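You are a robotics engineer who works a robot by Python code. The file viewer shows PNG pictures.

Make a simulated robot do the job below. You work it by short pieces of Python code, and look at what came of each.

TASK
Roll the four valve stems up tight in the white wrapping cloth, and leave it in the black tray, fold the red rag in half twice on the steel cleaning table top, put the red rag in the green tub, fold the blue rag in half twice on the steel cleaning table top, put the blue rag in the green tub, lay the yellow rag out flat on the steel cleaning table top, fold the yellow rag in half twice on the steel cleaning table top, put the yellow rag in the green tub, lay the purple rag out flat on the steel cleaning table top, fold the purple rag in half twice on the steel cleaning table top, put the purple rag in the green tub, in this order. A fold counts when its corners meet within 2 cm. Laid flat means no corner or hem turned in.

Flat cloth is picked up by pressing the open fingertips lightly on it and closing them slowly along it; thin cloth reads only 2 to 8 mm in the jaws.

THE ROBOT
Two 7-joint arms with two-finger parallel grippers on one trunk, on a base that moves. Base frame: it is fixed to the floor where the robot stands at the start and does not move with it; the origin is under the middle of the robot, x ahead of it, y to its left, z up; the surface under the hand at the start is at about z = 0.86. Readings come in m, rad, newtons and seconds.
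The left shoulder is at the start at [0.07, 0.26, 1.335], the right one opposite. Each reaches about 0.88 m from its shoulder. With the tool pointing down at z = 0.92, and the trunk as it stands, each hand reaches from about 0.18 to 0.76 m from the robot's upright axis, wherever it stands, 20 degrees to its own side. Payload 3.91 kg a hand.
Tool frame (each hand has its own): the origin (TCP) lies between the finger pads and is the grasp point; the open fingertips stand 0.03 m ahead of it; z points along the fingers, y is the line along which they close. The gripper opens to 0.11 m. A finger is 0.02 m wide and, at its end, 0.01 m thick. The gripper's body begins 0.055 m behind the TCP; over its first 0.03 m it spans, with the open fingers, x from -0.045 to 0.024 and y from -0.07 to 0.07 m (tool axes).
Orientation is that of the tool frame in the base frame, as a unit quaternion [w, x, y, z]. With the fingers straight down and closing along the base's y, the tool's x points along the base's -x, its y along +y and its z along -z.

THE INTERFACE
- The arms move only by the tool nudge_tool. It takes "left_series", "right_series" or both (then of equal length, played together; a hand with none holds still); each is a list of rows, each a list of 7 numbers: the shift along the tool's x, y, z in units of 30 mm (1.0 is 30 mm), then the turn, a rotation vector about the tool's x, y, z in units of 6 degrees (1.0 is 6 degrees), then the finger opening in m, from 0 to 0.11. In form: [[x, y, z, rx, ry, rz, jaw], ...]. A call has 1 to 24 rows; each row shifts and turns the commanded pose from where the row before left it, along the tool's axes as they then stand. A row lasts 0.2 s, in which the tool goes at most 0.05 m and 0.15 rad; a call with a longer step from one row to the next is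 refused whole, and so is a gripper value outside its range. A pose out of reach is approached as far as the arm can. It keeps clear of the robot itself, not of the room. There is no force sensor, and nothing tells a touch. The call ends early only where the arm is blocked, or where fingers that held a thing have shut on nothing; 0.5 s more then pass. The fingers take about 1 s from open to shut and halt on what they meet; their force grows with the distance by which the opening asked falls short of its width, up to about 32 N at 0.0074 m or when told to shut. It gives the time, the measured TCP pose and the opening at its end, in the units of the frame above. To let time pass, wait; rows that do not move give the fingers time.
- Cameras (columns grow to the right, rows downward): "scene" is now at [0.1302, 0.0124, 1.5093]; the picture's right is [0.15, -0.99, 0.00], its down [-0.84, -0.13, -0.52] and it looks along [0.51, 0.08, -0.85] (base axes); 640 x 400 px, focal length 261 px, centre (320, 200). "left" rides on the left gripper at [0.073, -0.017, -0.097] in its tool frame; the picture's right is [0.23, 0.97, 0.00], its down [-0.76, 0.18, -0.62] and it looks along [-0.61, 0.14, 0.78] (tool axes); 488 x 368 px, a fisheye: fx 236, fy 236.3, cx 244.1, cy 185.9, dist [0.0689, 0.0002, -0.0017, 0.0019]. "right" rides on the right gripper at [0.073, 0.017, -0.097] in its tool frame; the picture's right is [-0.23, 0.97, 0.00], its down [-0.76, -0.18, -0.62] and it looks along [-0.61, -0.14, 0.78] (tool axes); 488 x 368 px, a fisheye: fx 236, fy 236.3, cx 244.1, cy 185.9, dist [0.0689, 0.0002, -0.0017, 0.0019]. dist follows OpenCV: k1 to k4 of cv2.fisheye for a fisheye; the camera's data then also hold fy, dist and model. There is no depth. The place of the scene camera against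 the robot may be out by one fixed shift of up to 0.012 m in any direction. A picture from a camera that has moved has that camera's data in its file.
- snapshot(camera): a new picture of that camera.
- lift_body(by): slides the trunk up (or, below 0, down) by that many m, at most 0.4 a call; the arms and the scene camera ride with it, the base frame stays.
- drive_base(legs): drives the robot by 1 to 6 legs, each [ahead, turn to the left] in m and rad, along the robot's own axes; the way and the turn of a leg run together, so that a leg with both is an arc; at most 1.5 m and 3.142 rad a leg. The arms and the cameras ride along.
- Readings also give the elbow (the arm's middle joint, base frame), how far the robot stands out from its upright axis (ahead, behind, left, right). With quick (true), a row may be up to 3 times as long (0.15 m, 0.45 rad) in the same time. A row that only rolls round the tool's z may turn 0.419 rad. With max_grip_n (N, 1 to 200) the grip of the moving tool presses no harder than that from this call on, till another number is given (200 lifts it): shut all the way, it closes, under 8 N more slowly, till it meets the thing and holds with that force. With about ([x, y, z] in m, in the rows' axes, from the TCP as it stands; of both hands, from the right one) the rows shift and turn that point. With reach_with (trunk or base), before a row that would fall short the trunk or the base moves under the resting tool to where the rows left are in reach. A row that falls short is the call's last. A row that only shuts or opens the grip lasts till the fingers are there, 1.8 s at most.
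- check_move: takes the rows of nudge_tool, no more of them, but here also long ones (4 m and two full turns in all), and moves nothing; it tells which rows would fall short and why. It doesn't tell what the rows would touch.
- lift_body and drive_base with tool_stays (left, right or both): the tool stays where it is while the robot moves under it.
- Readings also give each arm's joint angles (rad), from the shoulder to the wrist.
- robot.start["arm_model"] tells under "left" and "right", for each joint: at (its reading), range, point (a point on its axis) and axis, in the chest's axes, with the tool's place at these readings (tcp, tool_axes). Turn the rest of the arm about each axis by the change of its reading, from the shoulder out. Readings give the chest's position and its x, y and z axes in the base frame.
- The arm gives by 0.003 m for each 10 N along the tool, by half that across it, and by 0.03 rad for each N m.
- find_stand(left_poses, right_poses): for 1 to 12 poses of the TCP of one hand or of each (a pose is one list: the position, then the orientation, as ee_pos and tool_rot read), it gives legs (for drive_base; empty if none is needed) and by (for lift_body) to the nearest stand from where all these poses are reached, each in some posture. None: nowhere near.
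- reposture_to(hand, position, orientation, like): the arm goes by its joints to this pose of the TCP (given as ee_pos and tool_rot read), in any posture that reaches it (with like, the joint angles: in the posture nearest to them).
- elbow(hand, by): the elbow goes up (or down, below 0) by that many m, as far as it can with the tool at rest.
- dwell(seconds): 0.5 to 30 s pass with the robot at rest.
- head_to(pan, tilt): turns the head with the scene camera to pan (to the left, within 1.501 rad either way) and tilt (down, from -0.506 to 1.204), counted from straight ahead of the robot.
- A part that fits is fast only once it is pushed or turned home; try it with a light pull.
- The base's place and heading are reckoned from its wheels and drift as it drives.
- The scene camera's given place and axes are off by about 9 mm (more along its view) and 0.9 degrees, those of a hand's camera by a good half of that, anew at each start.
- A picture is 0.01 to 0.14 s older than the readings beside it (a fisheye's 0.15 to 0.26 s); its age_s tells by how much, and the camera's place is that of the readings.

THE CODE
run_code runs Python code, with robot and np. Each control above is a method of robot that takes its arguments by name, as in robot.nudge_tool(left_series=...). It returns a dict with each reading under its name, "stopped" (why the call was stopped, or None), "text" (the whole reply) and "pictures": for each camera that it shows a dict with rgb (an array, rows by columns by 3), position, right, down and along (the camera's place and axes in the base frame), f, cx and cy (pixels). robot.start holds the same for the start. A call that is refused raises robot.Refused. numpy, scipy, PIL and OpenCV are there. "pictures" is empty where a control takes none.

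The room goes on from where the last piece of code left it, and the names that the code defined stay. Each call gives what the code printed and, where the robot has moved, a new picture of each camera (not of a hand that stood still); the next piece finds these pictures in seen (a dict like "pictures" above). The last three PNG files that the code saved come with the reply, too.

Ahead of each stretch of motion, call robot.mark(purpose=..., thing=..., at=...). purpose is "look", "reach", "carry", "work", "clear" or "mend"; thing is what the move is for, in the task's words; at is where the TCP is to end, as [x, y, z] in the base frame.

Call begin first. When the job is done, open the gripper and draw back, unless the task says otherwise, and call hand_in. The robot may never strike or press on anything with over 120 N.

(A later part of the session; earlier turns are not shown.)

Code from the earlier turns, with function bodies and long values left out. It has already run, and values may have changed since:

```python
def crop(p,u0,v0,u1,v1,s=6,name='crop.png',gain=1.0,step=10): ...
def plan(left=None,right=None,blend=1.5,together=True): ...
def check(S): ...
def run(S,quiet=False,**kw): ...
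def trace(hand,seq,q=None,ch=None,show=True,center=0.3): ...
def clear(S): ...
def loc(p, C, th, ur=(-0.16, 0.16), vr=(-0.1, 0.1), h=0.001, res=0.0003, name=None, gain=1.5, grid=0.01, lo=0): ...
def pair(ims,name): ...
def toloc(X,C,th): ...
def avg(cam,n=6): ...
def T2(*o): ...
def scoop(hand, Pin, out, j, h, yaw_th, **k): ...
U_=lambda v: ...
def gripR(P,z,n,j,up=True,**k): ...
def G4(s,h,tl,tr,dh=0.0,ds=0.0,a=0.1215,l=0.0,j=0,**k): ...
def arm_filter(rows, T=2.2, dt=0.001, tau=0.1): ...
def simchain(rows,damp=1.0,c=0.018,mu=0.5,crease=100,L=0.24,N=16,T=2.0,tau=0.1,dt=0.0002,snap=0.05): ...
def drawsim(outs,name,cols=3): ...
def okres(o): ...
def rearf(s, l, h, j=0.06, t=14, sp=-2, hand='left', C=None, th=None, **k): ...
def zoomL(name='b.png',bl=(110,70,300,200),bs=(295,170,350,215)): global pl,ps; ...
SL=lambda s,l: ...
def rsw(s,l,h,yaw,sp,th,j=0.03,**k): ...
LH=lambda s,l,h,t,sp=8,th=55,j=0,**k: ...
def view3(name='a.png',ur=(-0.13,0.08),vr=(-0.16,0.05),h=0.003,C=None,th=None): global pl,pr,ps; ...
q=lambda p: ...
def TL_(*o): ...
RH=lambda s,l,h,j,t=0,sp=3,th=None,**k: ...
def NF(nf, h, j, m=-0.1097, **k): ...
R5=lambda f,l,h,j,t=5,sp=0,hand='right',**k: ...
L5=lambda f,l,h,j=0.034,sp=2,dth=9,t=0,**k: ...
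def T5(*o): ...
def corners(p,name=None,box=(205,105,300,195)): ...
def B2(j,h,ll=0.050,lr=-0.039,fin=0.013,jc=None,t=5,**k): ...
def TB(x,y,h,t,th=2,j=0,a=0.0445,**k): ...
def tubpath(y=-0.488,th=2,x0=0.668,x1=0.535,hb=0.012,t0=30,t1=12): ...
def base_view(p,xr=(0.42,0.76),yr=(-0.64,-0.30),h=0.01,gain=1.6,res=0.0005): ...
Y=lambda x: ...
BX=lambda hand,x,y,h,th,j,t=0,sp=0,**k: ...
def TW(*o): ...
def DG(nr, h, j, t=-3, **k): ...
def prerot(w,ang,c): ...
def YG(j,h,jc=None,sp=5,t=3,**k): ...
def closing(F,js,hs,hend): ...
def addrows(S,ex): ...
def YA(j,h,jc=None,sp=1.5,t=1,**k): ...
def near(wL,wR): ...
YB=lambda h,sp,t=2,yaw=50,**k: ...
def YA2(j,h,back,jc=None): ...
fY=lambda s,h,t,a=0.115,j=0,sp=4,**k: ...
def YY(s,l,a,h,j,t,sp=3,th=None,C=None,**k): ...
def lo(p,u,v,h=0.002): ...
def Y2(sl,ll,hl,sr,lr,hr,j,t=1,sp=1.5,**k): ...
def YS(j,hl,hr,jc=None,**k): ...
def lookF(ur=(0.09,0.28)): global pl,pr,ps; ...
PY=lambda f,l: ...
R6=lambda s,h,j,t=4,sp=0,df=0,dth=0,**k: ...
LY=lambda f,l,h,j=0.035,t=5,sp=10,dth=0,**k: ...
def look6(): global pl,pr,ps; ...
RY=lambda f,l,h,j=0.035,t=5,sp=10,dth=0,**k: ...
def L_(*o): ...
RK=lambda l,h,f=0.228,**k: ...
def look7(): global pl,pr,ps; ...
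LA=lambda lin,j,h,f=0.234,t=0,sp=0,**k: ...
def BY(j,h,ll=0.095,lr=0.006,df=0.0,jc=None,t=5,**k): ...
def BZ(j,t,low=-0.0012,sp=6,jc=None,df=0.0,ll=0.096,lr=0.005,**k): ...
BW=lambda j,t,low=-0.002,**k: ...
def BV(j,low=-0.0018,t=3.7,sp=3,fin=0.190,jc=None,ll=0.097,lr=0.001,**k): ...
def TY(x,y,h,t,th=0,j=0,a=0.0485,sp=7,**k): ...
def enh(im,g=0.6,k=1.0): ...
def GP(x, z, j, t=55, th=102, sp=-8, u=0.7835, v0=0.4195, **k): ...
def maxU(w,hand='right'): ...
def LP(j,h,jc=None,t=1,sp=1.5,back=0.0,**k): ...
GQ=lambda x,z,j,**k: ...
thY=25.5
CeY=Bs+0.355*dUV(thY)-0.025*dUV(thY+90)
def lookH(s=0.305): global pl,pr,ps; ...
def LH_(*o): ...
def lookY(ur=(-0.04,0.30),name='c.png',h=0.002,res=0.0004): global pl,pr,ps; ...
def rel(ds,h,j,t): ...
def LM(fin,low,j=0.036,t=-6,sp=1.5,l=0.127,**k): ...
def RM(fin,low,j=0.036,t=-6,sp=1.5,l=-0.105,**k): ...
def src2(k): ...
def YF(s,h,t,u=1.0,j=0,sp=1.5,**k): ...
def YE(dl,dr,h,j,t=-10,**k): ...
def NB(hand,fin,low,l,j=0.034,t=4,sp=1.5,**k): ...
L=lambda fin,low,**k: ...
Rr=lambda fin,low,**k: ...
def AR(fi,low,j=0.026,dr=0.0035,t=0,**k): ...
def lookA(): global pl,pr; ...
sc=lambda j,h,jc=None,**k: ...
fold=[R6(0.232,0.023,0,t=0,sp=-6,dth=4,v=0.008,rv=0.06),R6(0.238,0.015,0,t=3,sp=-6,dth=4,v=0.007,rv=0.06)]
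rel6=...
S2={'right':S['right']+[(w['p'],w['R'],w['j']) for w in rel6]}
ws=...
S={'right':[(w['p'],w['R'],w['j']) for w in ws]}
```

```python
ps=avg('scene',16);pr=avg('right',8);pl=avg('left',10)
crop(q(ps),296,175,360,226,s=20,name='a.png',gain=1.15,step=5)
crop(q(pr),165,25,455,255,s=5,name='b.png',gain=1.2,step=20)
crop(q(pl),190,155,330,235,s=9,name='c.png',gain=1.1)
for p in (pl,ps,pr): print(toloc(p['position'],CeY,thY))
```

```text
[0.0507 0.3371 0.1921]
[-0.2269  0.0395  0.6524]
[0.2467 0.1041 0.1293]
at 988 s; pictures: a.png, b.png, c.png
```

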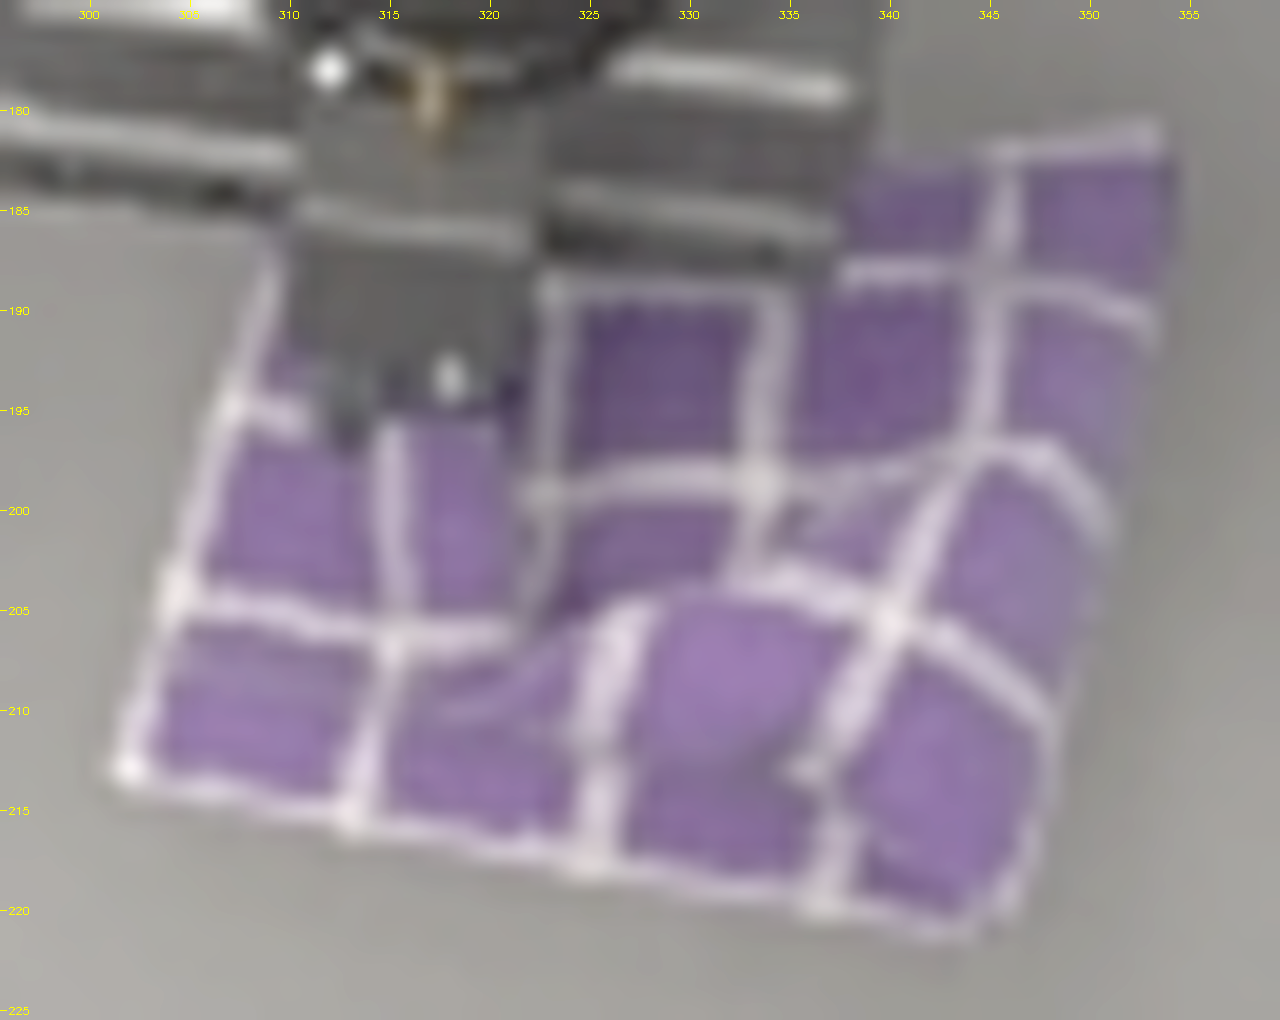

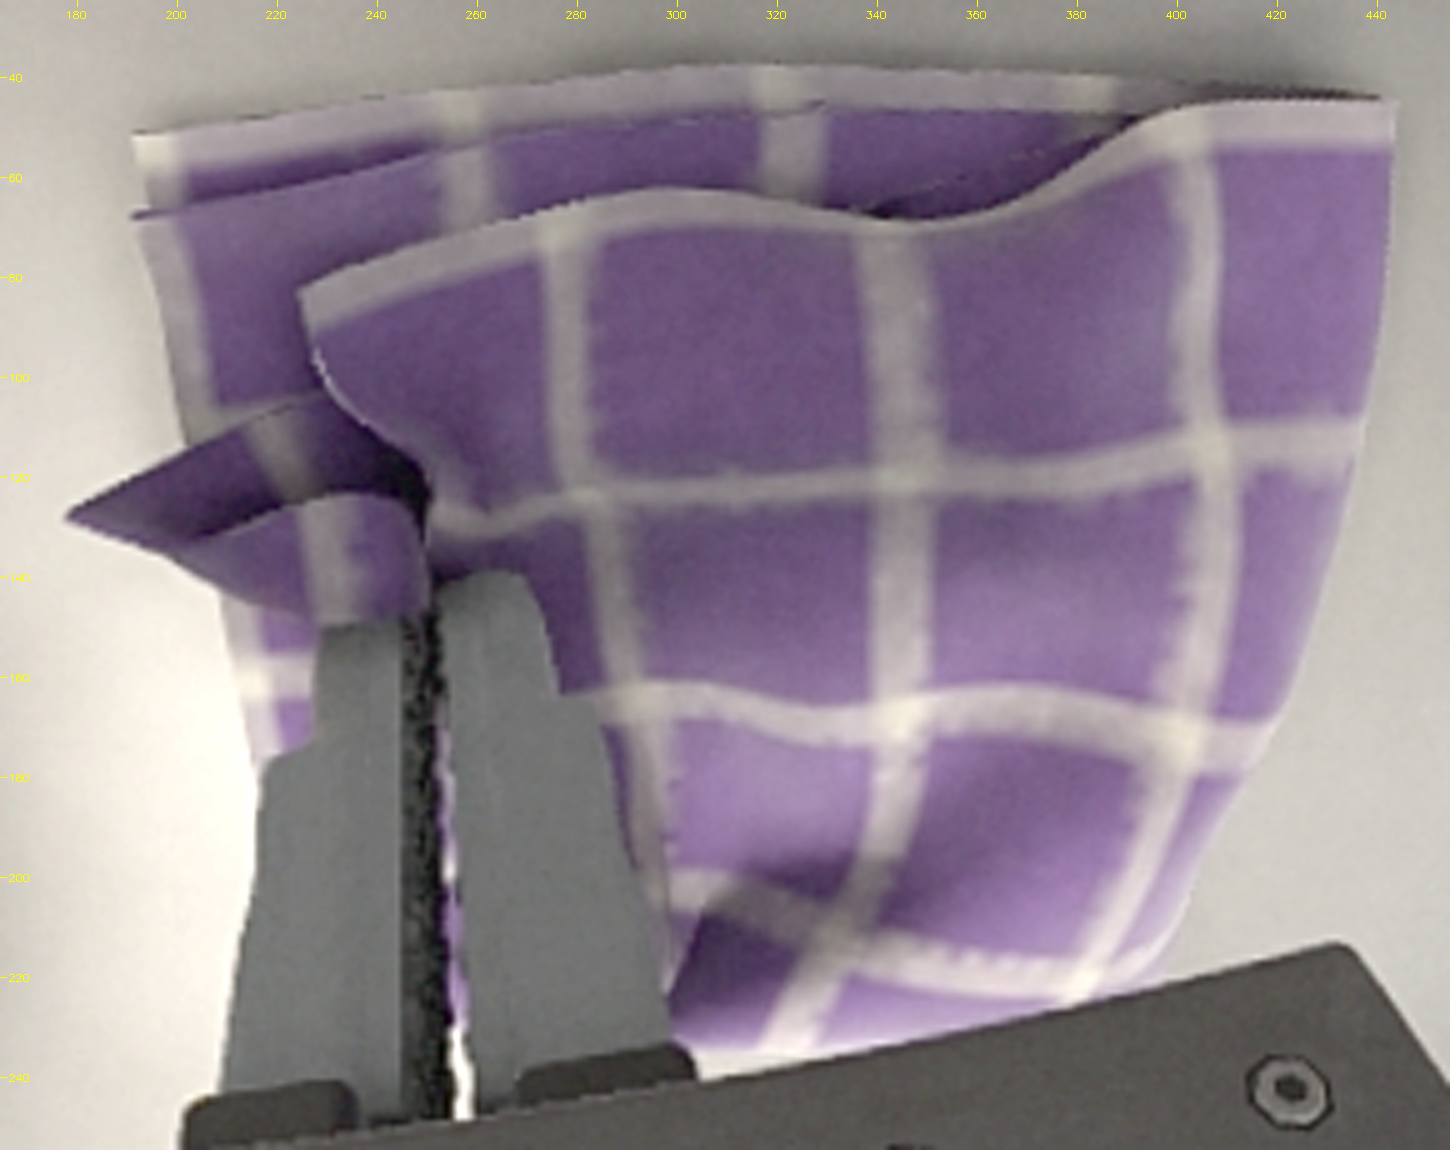

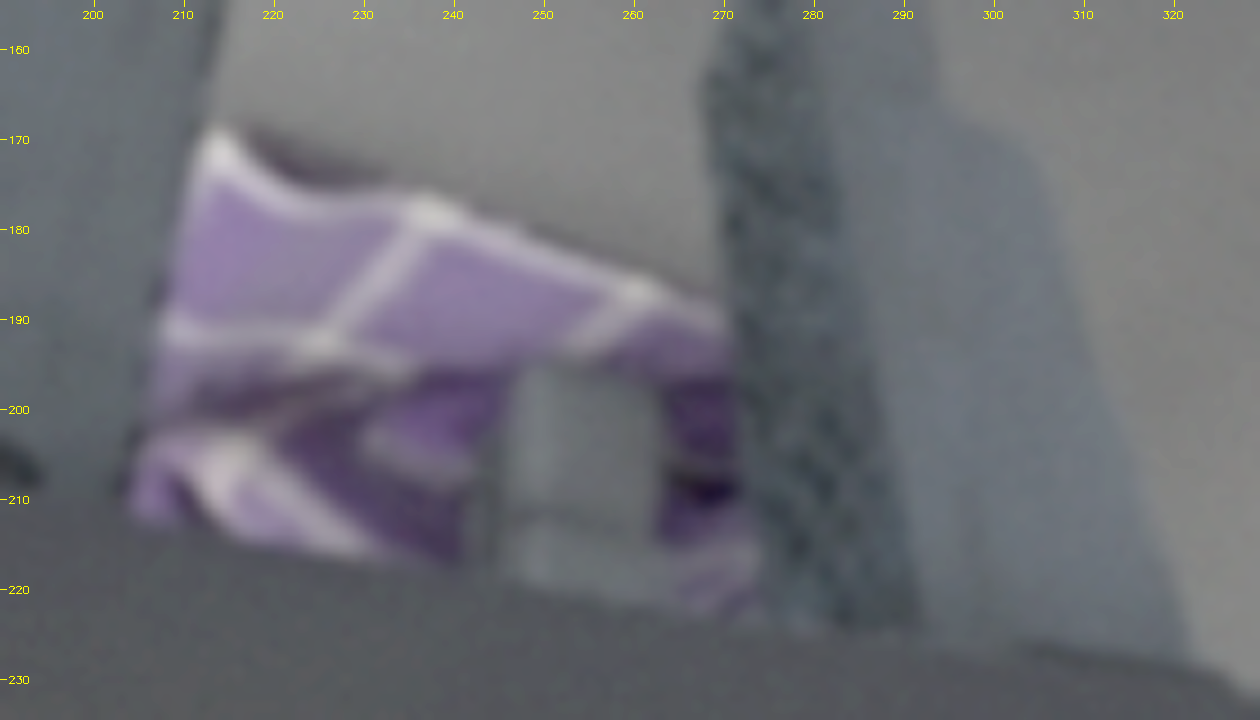

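```python
rel6=[R6(0.248,0.008,0.008,t=5,sp=-4,dth=4,df=0.002),R6(0.253,0.010,0.016,t=6,sp=-4,dth=4,df=0.002),R6(0.260,0.012,0.024,t=8,sp=-4,dth=4,df=0.001),R6(0.267,0.014,0.027,t=10,sp=-4,dth=4),R6(0.274,0.017,0.028,t=12,sp=-4,dth=4),R6(0.277,0.028,0.030,t=13,sp=-4,dth=2),R6(0.270,0.048,0.032,t=11,sp=-4,dth=-1),R6(0.250,0.064,0.035,t=8,sp=-3,dth=-7)]
S={'right':[(w['p'],w['R'],w['j']) for w in rel6]}
print(check(S),clear(S).min());assert 'every' in check(S) and clear(S).min()>0.02
robot.mark(purpose='clear',thing='purple rag',at=[float(x) for x in S['right'][-1][0]])
run(S)
def look8(ur=(0.09,0.28),vr=(-0.02,0.18)):
    global ps,pl,pr
    pr=avg('right',6);ps=avg('scene',10);pl=avg('left',8)
    pair([crop(q(pr),160,20,400,250,s=3.6,name=None,step=20),crop(q(ps),290,165,365,230,s=12,name=None)],'a.png')
    pair([loc(q(p),CeY,thY,ur=ur,vr=vr,h=0.006,res=0.00028,gain=1.1) for p in (ps,pr)],'d.png')
look8();crop(q(pl),190,155,330,235,s=8,name='c.png',gain=1.1);
```

```text
every row is in reach 0.032
right p=[0.5059 0.5496 0.9542] err_mm=[-0.2  0.2 -0.5] rot_err=0.002 gap=0.0354 q=[ 1.48 -0.24 -1.93  1.09 -1.09  0.04 -0.07]
t=989.7 stopped=None chest=[0.0658, 0.2319, 1.3359]
at 990 s; pictures: scene, right, a.png, d.png, c.png
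```

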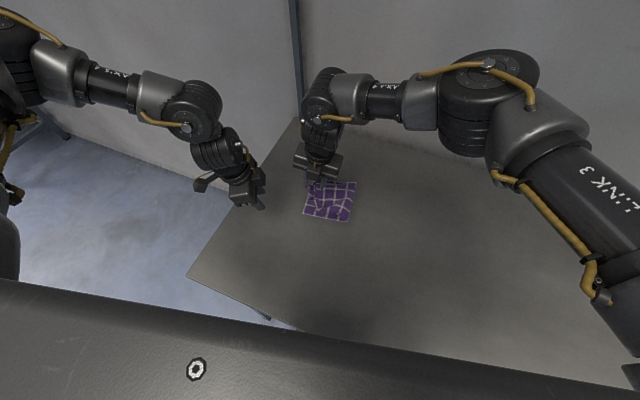

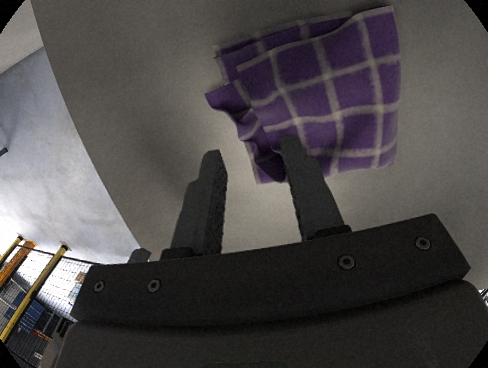

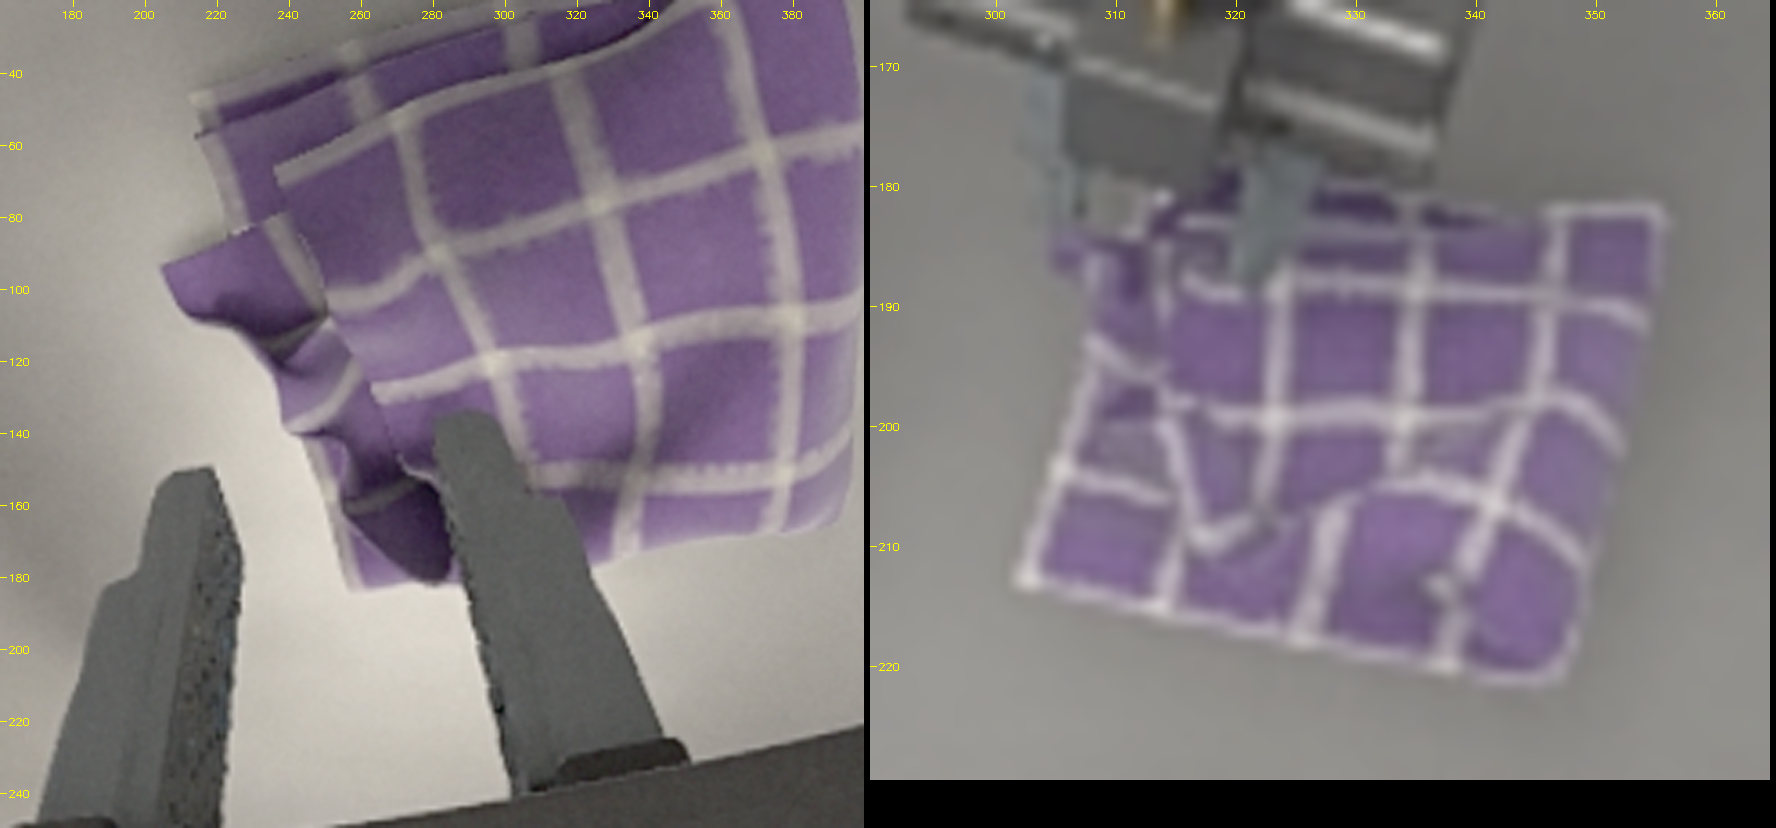

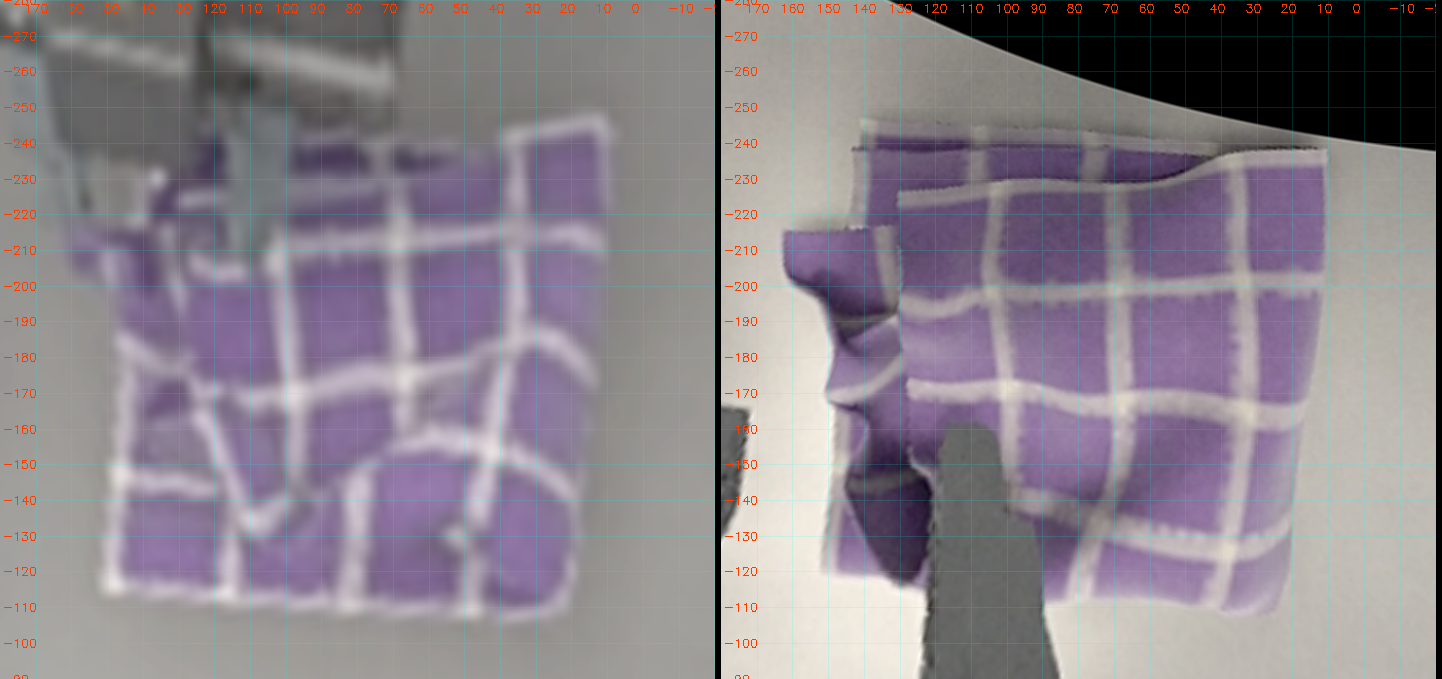

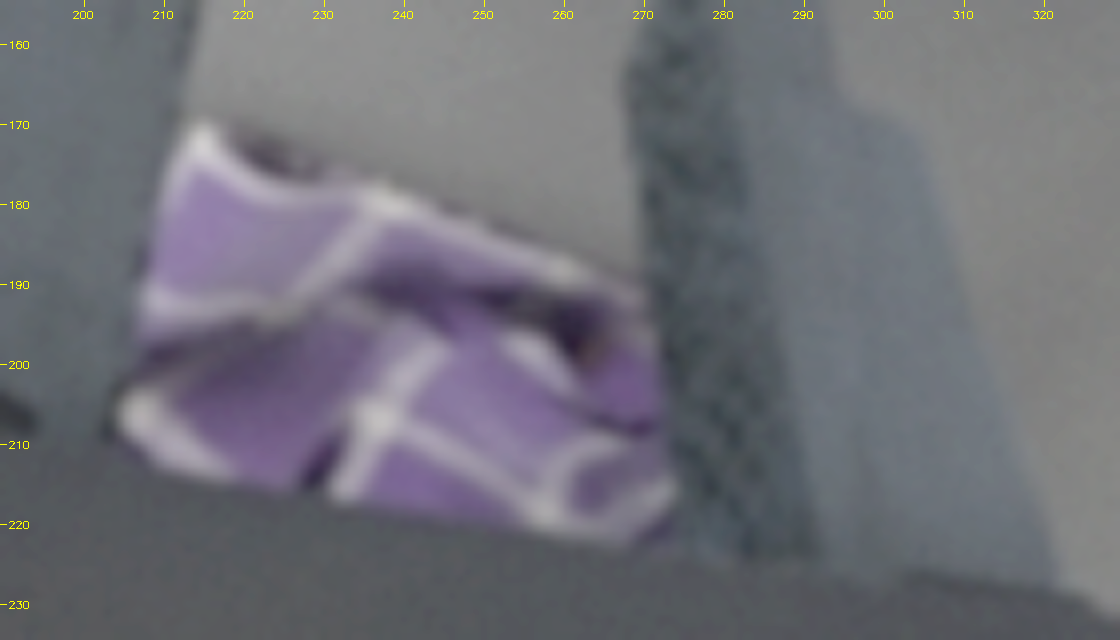

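```python
Rr_=lambda x,y:(pr,x/3.6+160-.5,y/3.6+20-.5);Ss_=lambda x,y:(ps,(x-870)/12+290-.5,y/12+165-.5)
for n,a,b in (('r0c6',(565,68),(1415,230)),('r1c7',(438,250),(1280,282)),('r1c6',(598,203),(1413,287)),('r1c5',(762,152),(1545,295)),('r2c7',(492,365),(1273,418)),('r2c6',(640,345),(1405,415)),('r2c5',(790,318),(1533,403)),('r3c6',(632,480),(1345,495)),('r3c5',(785,478),(1495,503)),('R2',(160,265),(1052,240)),('nearcorner',(435,580),(1205,545)),('inner r2 edge',(290,430),(1090,340))):
    print(n,L_(Rr_(*a),Ss_(*b)))
for n,a in (('L1',(190,93)),('L2',(194,136)),('R1',(273,168)),('R2',(160,265)),('nearL',(352,592))):
    print(n,[lo(*Rr_(*a),h=h) for h in (0.002,0.012)])
pr=avg('right',10);ps=avg('scene',20)
crop(q(pr),195,30,335,195,s=7,name='a.png',gain=1.3);crop(q(ps),298,175,340,220,s=24,name='b.png',gain=1.15,step=5);
for p in (pl,ps,pr): print(toloc(p['position'],CeY,thY))
```

```text
r0c6 (array([227.5,  70.4,  10.3]), [0.0009, 0.0009])
r1c7 (array([201.8, 102.4,  17.3]), [0.0008, 0.0008])
r1c6 (array([203. ,  70.1,  20.4]), [0.0011, 0.0011])
r1c5 (array([205.2,  37.8,  20.8]), [0.0009, 0.0009])
r2c7 (array([170.4,  99.4,   4.8]), [0.001, 0.001])
r2c6 (array([170.3,  67.5,  14.1]), [0.0011, 0.0011])
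r2c5 (array([172.4,  37.6,  23.1]), [0.0011, 0.0011])
r3c6 (array([142.4,  76.8,  20.5]), [0.0003, 0.0003])
r3c5 (array([140.2,  43.4,  29.3]), [0.0013, 0.0013])
R2 (array([215.3, 162.7,   3.2]), [0.0008, 0.0008])
nearcorner (array([126.7, 116.8,  18.7]), [0.0094, 0.0094])
inner r2 edge (array([175.1, 144.2,  21.7]), [0.0003, 0.0003])
L1 [array([247.3, 141.8,   2. ]), array([247., 139.,  12.])]
L2 [array([238.6, 144.7,   2. ]), array([238.8, 141.7,  12. ])]
R1 [array([226.1, 131.6,   2. ]), array([226.9, 129.3,  12. ])]
R2 [array([215.2, 164. ,   2. ]), array([216.6, 160. ,  12. ])]
nearL [array([117.1, 152.9,   2. ]), array([123.8, 149.4,  12. ])]
[0.0509 0.3374 0.192 ]
[-0.2268  0.0399  0.6524]
[0.2413 0.0892 0.1858]
at 990 s; pictures: a.png, b.png
```

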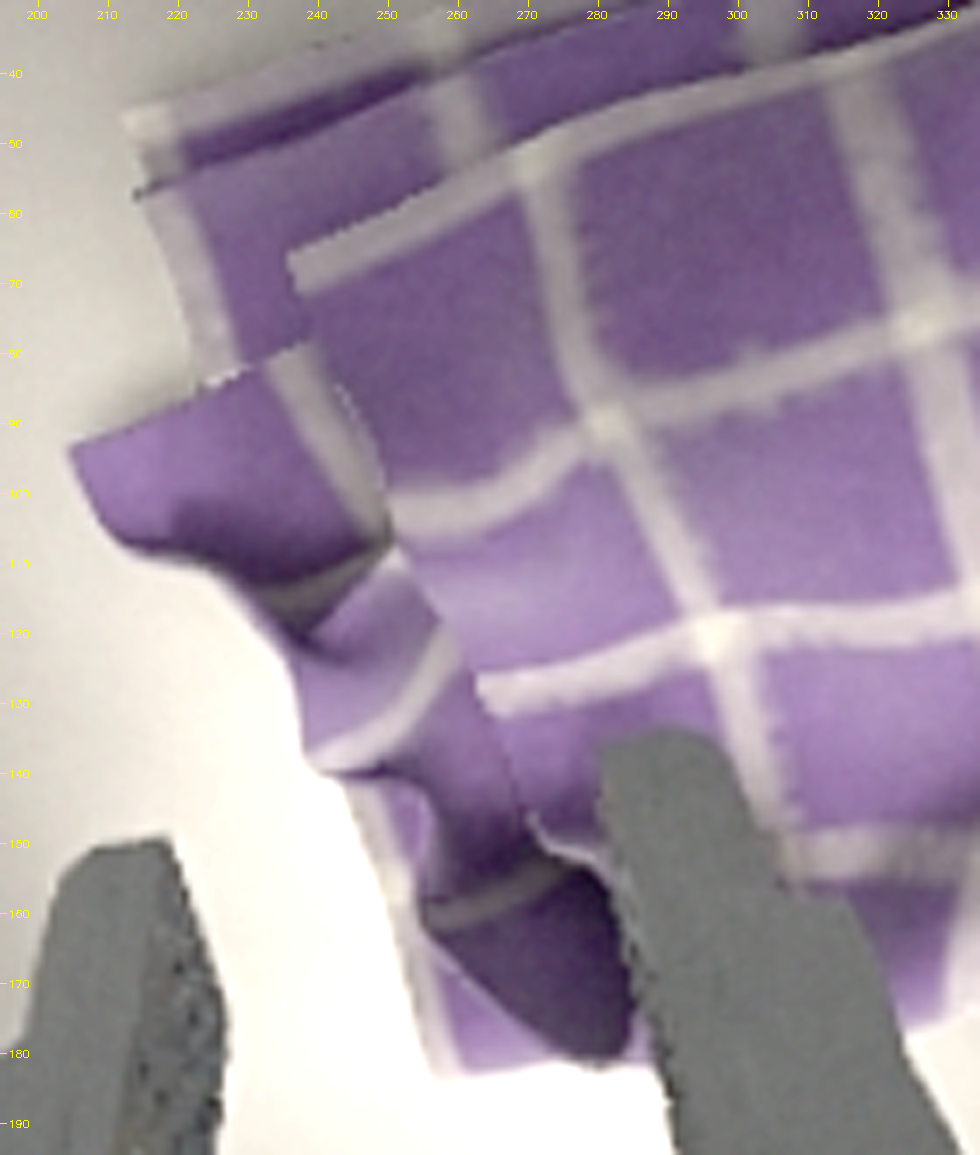

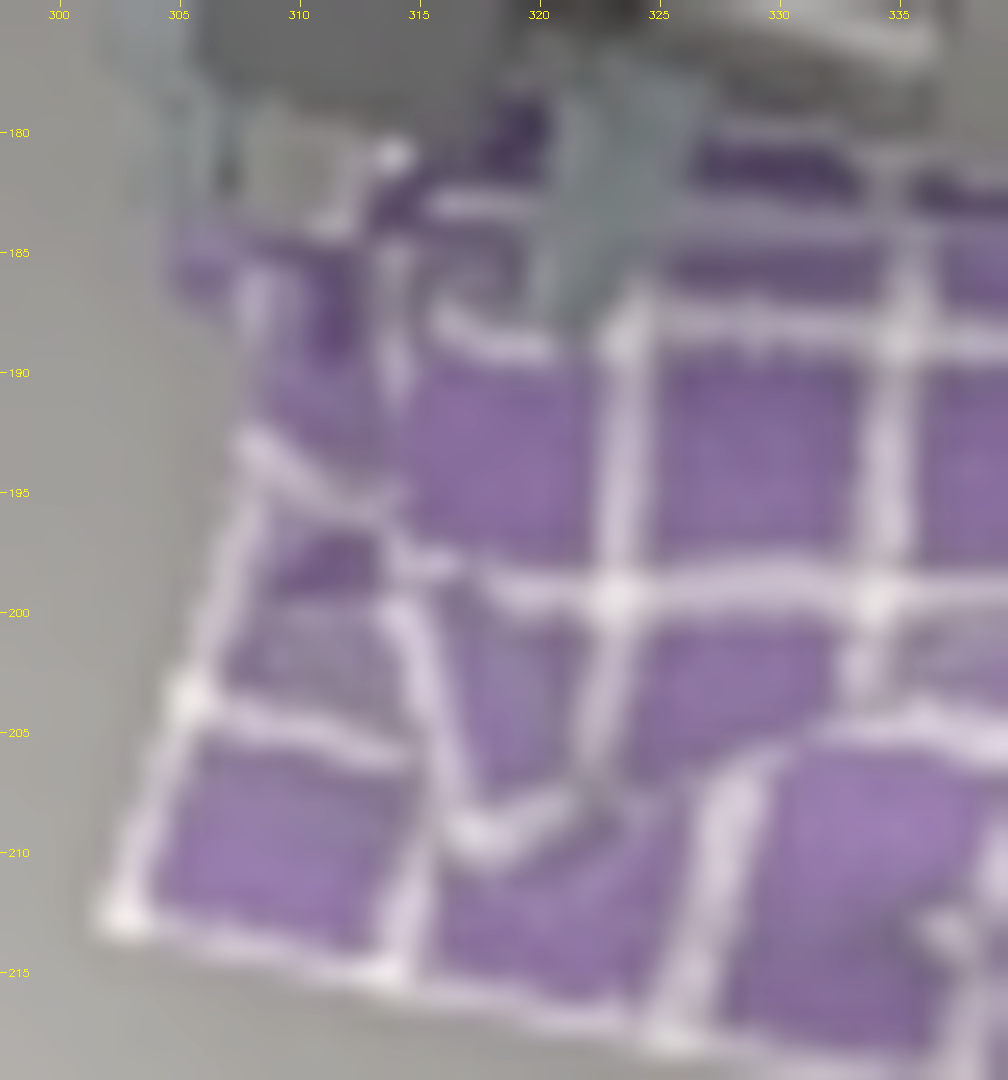

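```python
print(L_((pr,280,180),(ps,314.5,199.5)))
wr=[R6(0.215,0.066,0.035,t=5,sp=0,df=-0.035,dth=-38),RM(0.108,0.050,l=0.058,t=-4,sp=6,dth=0),RM(0.108,0.016,l=0.062,sp=6,v=0.015),RM(0.109,0.0005,l=0.062,sp=6,v=0.006)]
wl=[LY(0.13,0.24,0.072,t=2,sp=10,dth=10),LM(0.205,0.045,l=0.185,t=-3,sp=7),LM(0.205,0.028,l=0.165,sp=5,v=0.015),LM(0.205,0.020,l=0.164,sp=5,v=0.006)]
S=plan(left=wl,right=wr);print(len(S['left']),check(S),clear(S))
for h in S:
    t_=trace(h,S[h],show=False);print(h,t_[:,:7].min(0).round(2),t_[:,:7].max(0).round(2),t_[:,7:].max(0).round(3))
print(np.round([toloc(p+0.03*R[:,2],CeY,thY)*1000 for p,R,j in S['right']]).tolist())
```

```text
(array([143.4, 119.7,  42.3]), [0.0015, 0.0015])
17 every row is in reach [0.04  0.039 0.04  0.042 0.043 0.041 0.041 0.042 0.044 0.049 0.054 0.05  0.041 0.035 0.033 0.033 0.033]
left [ 1.47  0.25 -2.01  1.32 -1.07 -0.29  1.1 ] [ 1.53  0.7  -1.91  2.05 -1.03  0.15  1.52] [0.143 0.   ]
right [ 1.37 -0.23 -1.98  1.11 -1.12 -0.02 -0.02] [ 1.53 -0.05 -1.91  1.53 -1.08  0.02  1.57] [0.182 0.   ]
[[178.0, 123.0, 64.0], [170.0, 115.0, 65.0], [161.0, 107.0, 65.0], [152.0, 98.0, 66.0], [143.0, 90.0, 65.0], [135.0, 85.0, 63.0], [126.0, 80.0, 61.0], [118.0, 75.0, 59.0], [109.0, 70.0, 57.0], [101.0, 65.0, 55.0], [93.0, 60.0, 53.0], [90.0, 59.0, 43.0], [90.0, 61.0, 29.0], [90.0, 62.0, 18.0], [91.0, 62.0, 11.0], [91.0, 62.0, 6.0], [91.0, 62.0, 4.0]]
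at 990 s; pictures: scene
```

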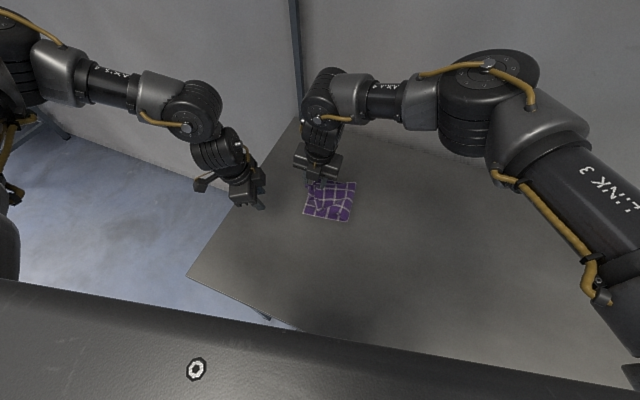

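```python
robot.mark(purpose='mend',thing='purple rag',at=[float(x) for x in wl[-1]['p']])
run(S)
def look9(ur=(0.09,0.27),vr=(-0.01,0.18),h=0.004):
    global ps,pl,pr
    pr=avg('right',6);ps=avg('scene',10);pl=avg('left',10)
    pair([crop(q(pl),120,70,330,230,s=4.4,name=None,step=20,gain=1.2),crop(q(pr),90,60,280,240,s=3.9,name=None,step=20)],'a.png')
    pair([loc(q(p),CeY,thY,ur=ur,vr=vr,h=h,res=0.00034,gain=1.15) for p in (pl,ps,pr)],'d.png')
look9()
```

```text
left p=[0.4981 0.5947 0.9139] err_mm=[ 0.8  0.7 -0.3] rot_err=0.006 gap=0.0354 q=[ 1.51  0.24 -2.1   1.34 -0.98  0.2   1.14]
right p=[0.4567 0.4552 0.895 ] err_mm=[-0.3 -0.2  0.2] rot_err=0.005 gap=0.0354 q=[ 1.32 -0.05 -1.85  1.37 -1.17 -0.08  1.42]
t=993.5 stopped=None chest=[0.0657, 0.2311, 1.3357]
at 994 s; pictures: scene, right, left, a.png, d.png
```

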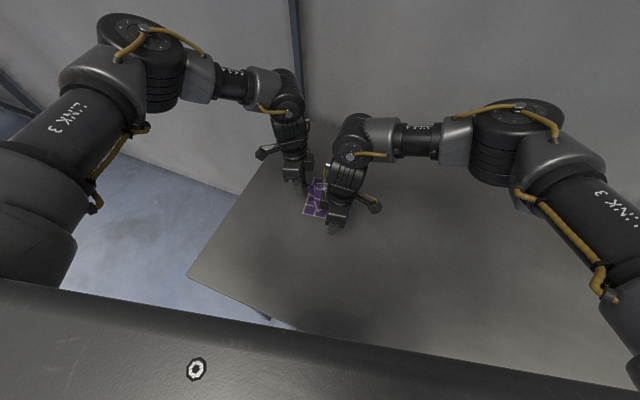

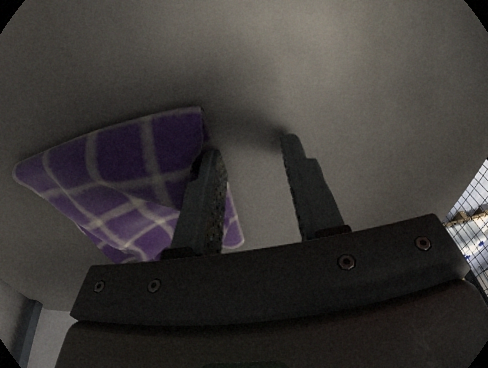

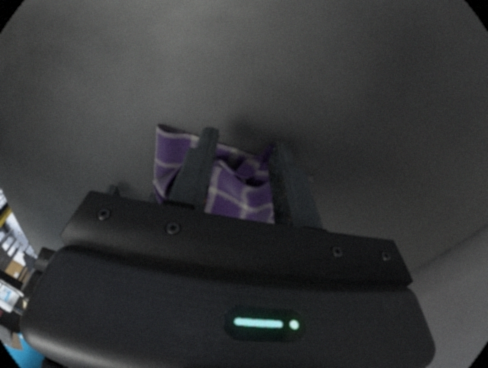

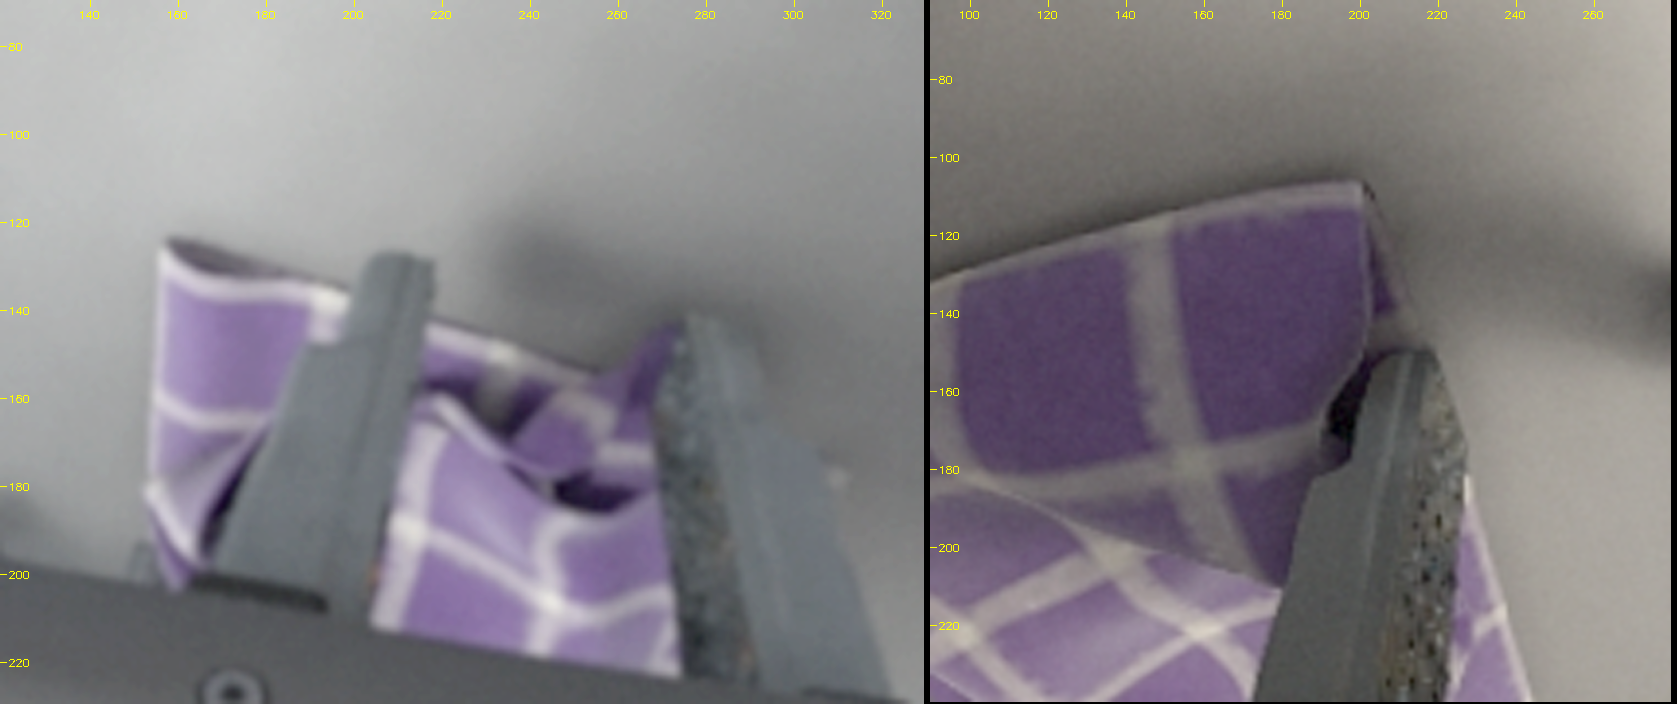

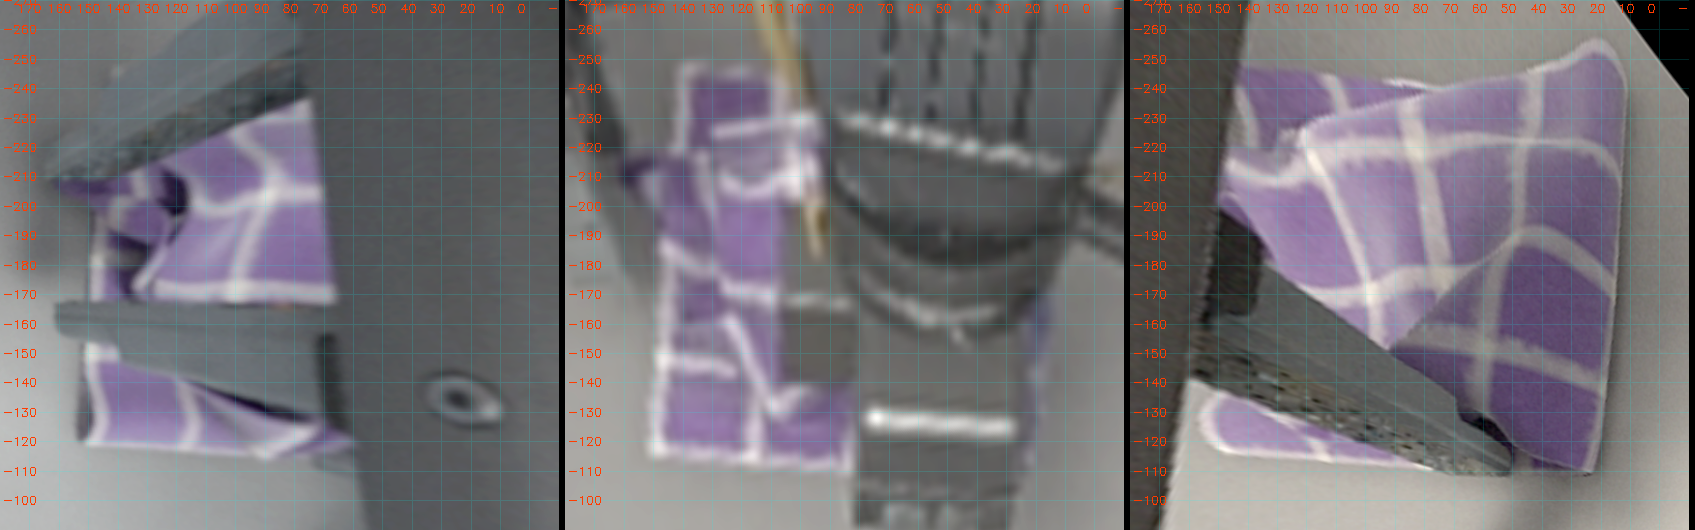

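```python
pin=lambda sp=13,**k:RM(0.109,0.0003,l=0.062,sp=sp,**k)
L=lambda fin,low,l,sp=0:LM(fin,low,l=l,sp=sp,t=-5)
g=[(L(0.2055,0.012,0.163,sp=2.5),pin(9)),(L(0.206,0.004,0.162),pin()),(L(0.206,0.0,0.162),pin()),(L(0.206,-0.0006,0.162),pin()),(L(0.211,-0.0006,0.160),pin()),(L(0.217,-0.0006,0.158),pin()),(L(0.223,-0.0006,0.156),pin()),(L(0.228,-0.0006,0.1545),pin())]
S={'left':[],'right':[]};addrows(S,g);print(check(S),clear(S))
assert clear(S).min()>0.012 and 'every' in check(S)
robot.mark(purpose='mend',thing='purple rag',at=[float(x) for x in g[-1][0]['p']])
run(S);look9()
```

```text
every row is in reach [0.033 0.031 0.031 0.031 0.028 0.027 0.025 0.023]
left p=[0.5229 0.5938 0.8938] err_mm=[0.1 1.1 1.3] rot_err=0.005 gap=0.0354 q=[ 1.48  0.09 -2.19  1.14 -1.    0.24  1.11]
right p=[0.4586 0.4515 0.8956] err_mm=[ 0.1 -0.6  0.4] rot_err=0.006 gap=0.0354 q=[ 1.29  0.05 -1.82  1.45 -1.08 -0.1   1.38]
t=995.5 stopped=None chest=[0.0656, 0.2309, 1.3358]
at 996 s; pictures: scene, right, left, a.png, d.png
```

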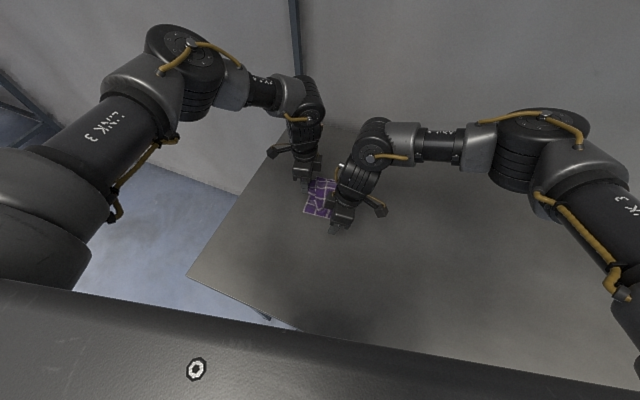

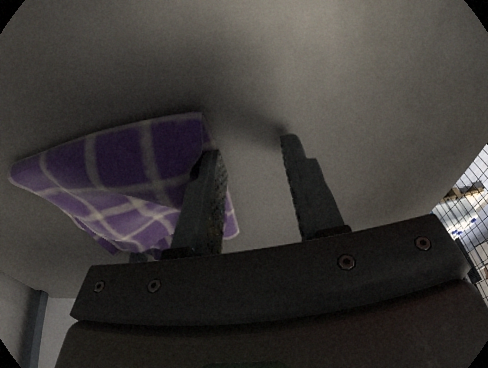

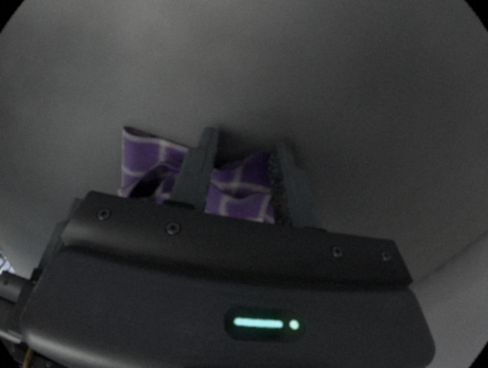

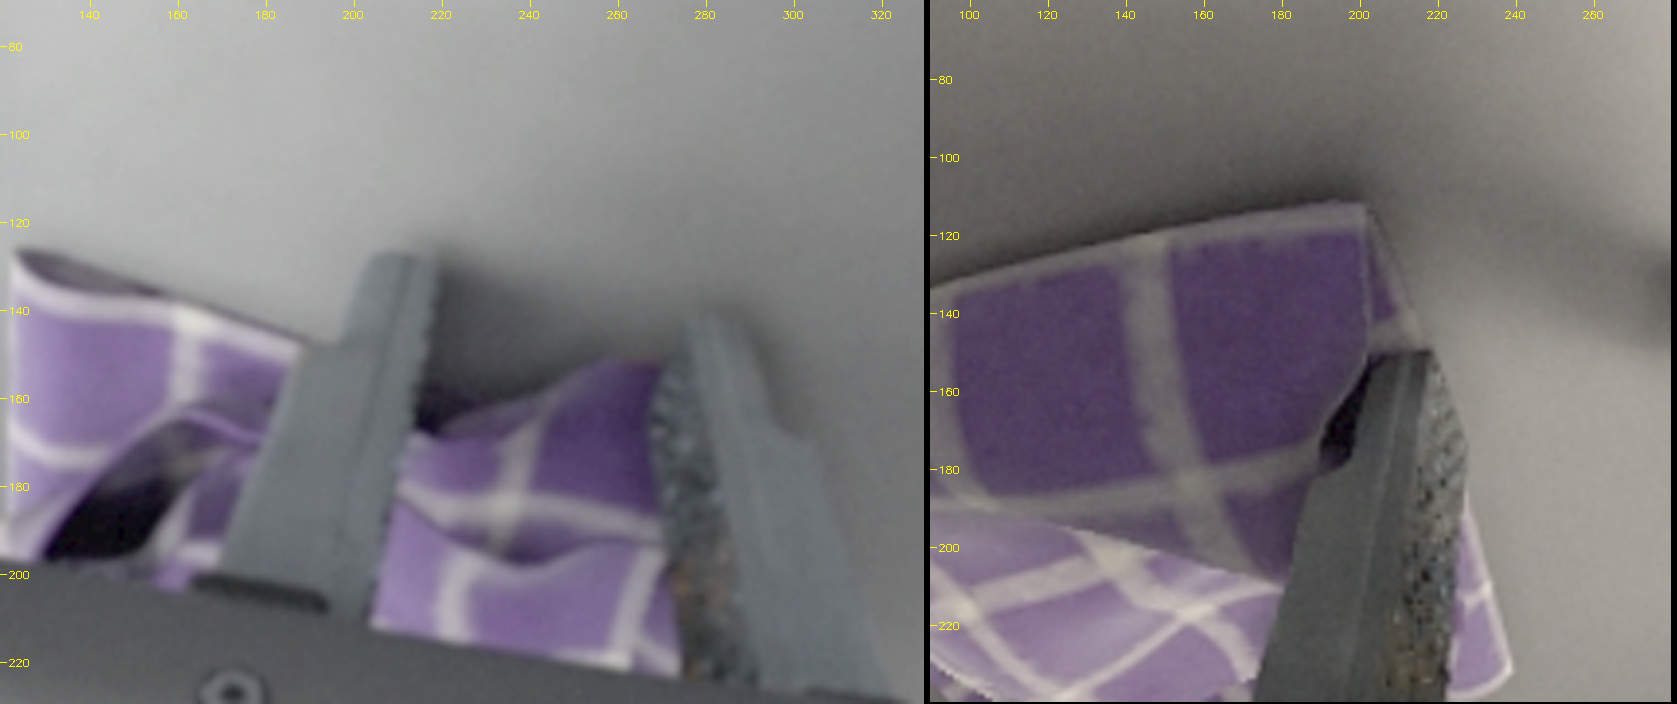

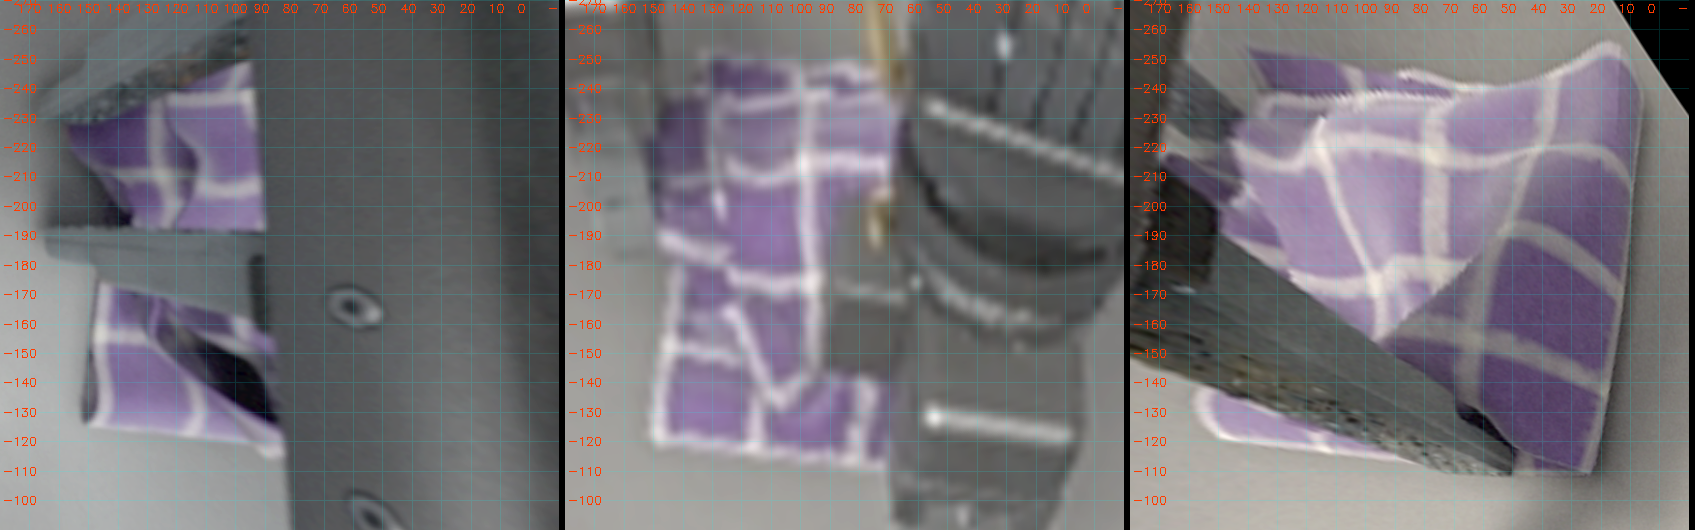

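```python
RN=lambda fin,low,l=0.068,j=0.030,t=8,sp=17,**k:NB('right',fin,low,l,j=j,t=t,sp=sp,**k)
wr=[RM(0.107,0.020,l=0.058,sp=14,v=0.015),RM(0.115,0.042,l=0.052,sp=15,t=-3,v=0.02),RN(0.20,0.042,l=0.055,t=5,v=0.035),RN(0.246,0.032,l=0.064,v=0.02),RN(0.248,0.020,v=0.01)]
S=plan(right=wr);print(len(S['right']),check(S),clear(S))
t_=trace('right',S['right'],show=False);print(t_[:,:7].min(0).round(2),t_[:,:7].max(0).round(2),t_[:,7:].max(0).round(3))
assert clear(S).min()>0.012 and 'every' in check(S)
robot.mark(purpose='mend',thing='purple rag',at=[float(x) for x in RN(0.248,0.0)['p']])
run(S)
def look10(ur=(0.17,0.28),vr=(-0.01,0.18),h=0.003):
    global ps,pl,pr
    pr=avg('right',6);ps=avg('scene',10);pl=avg('left',10)
    pair([crop(q(pl),110,100,320,230,s=4.2,name=None,step=20,gain=1.2),crop(q(pr),230,70,450,250,s=3.7,name=None,step=20)],'a.png')
    pair([loc(q(p),CeY,thY,ur=ur,vr=vr,h=h,res=0.00024,gain=1.2) for p in (ps,pr)],'d.png')
look10()
```

```text
11 every row is in reach [0.025 0.03  0.034 0.036 0.032 0.033 0.031 0.028 0.026 0.026 0.025]
[ 1.29 -0.04 -1.86  0.89 -1.04 -0.1   0.87] [ 1.41  0.11 -1.68  1.58 -0.99 -0.06  1.46] [0.122 0.   ]
right p=[0.6061 0.5262 0.9146] err_mm=[ 0.4 -0.5 -0.8] rot_err=0.004 gap=0.0292 q=[ 1.35 -0.04 -1.84  0.94 -0.9   0.02  0.99]
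t=998.1 stopped=None chest=[0.0656, 0.2312, 1.3353]
at 998 s; pictures: scene, right, a.png, d.png
```

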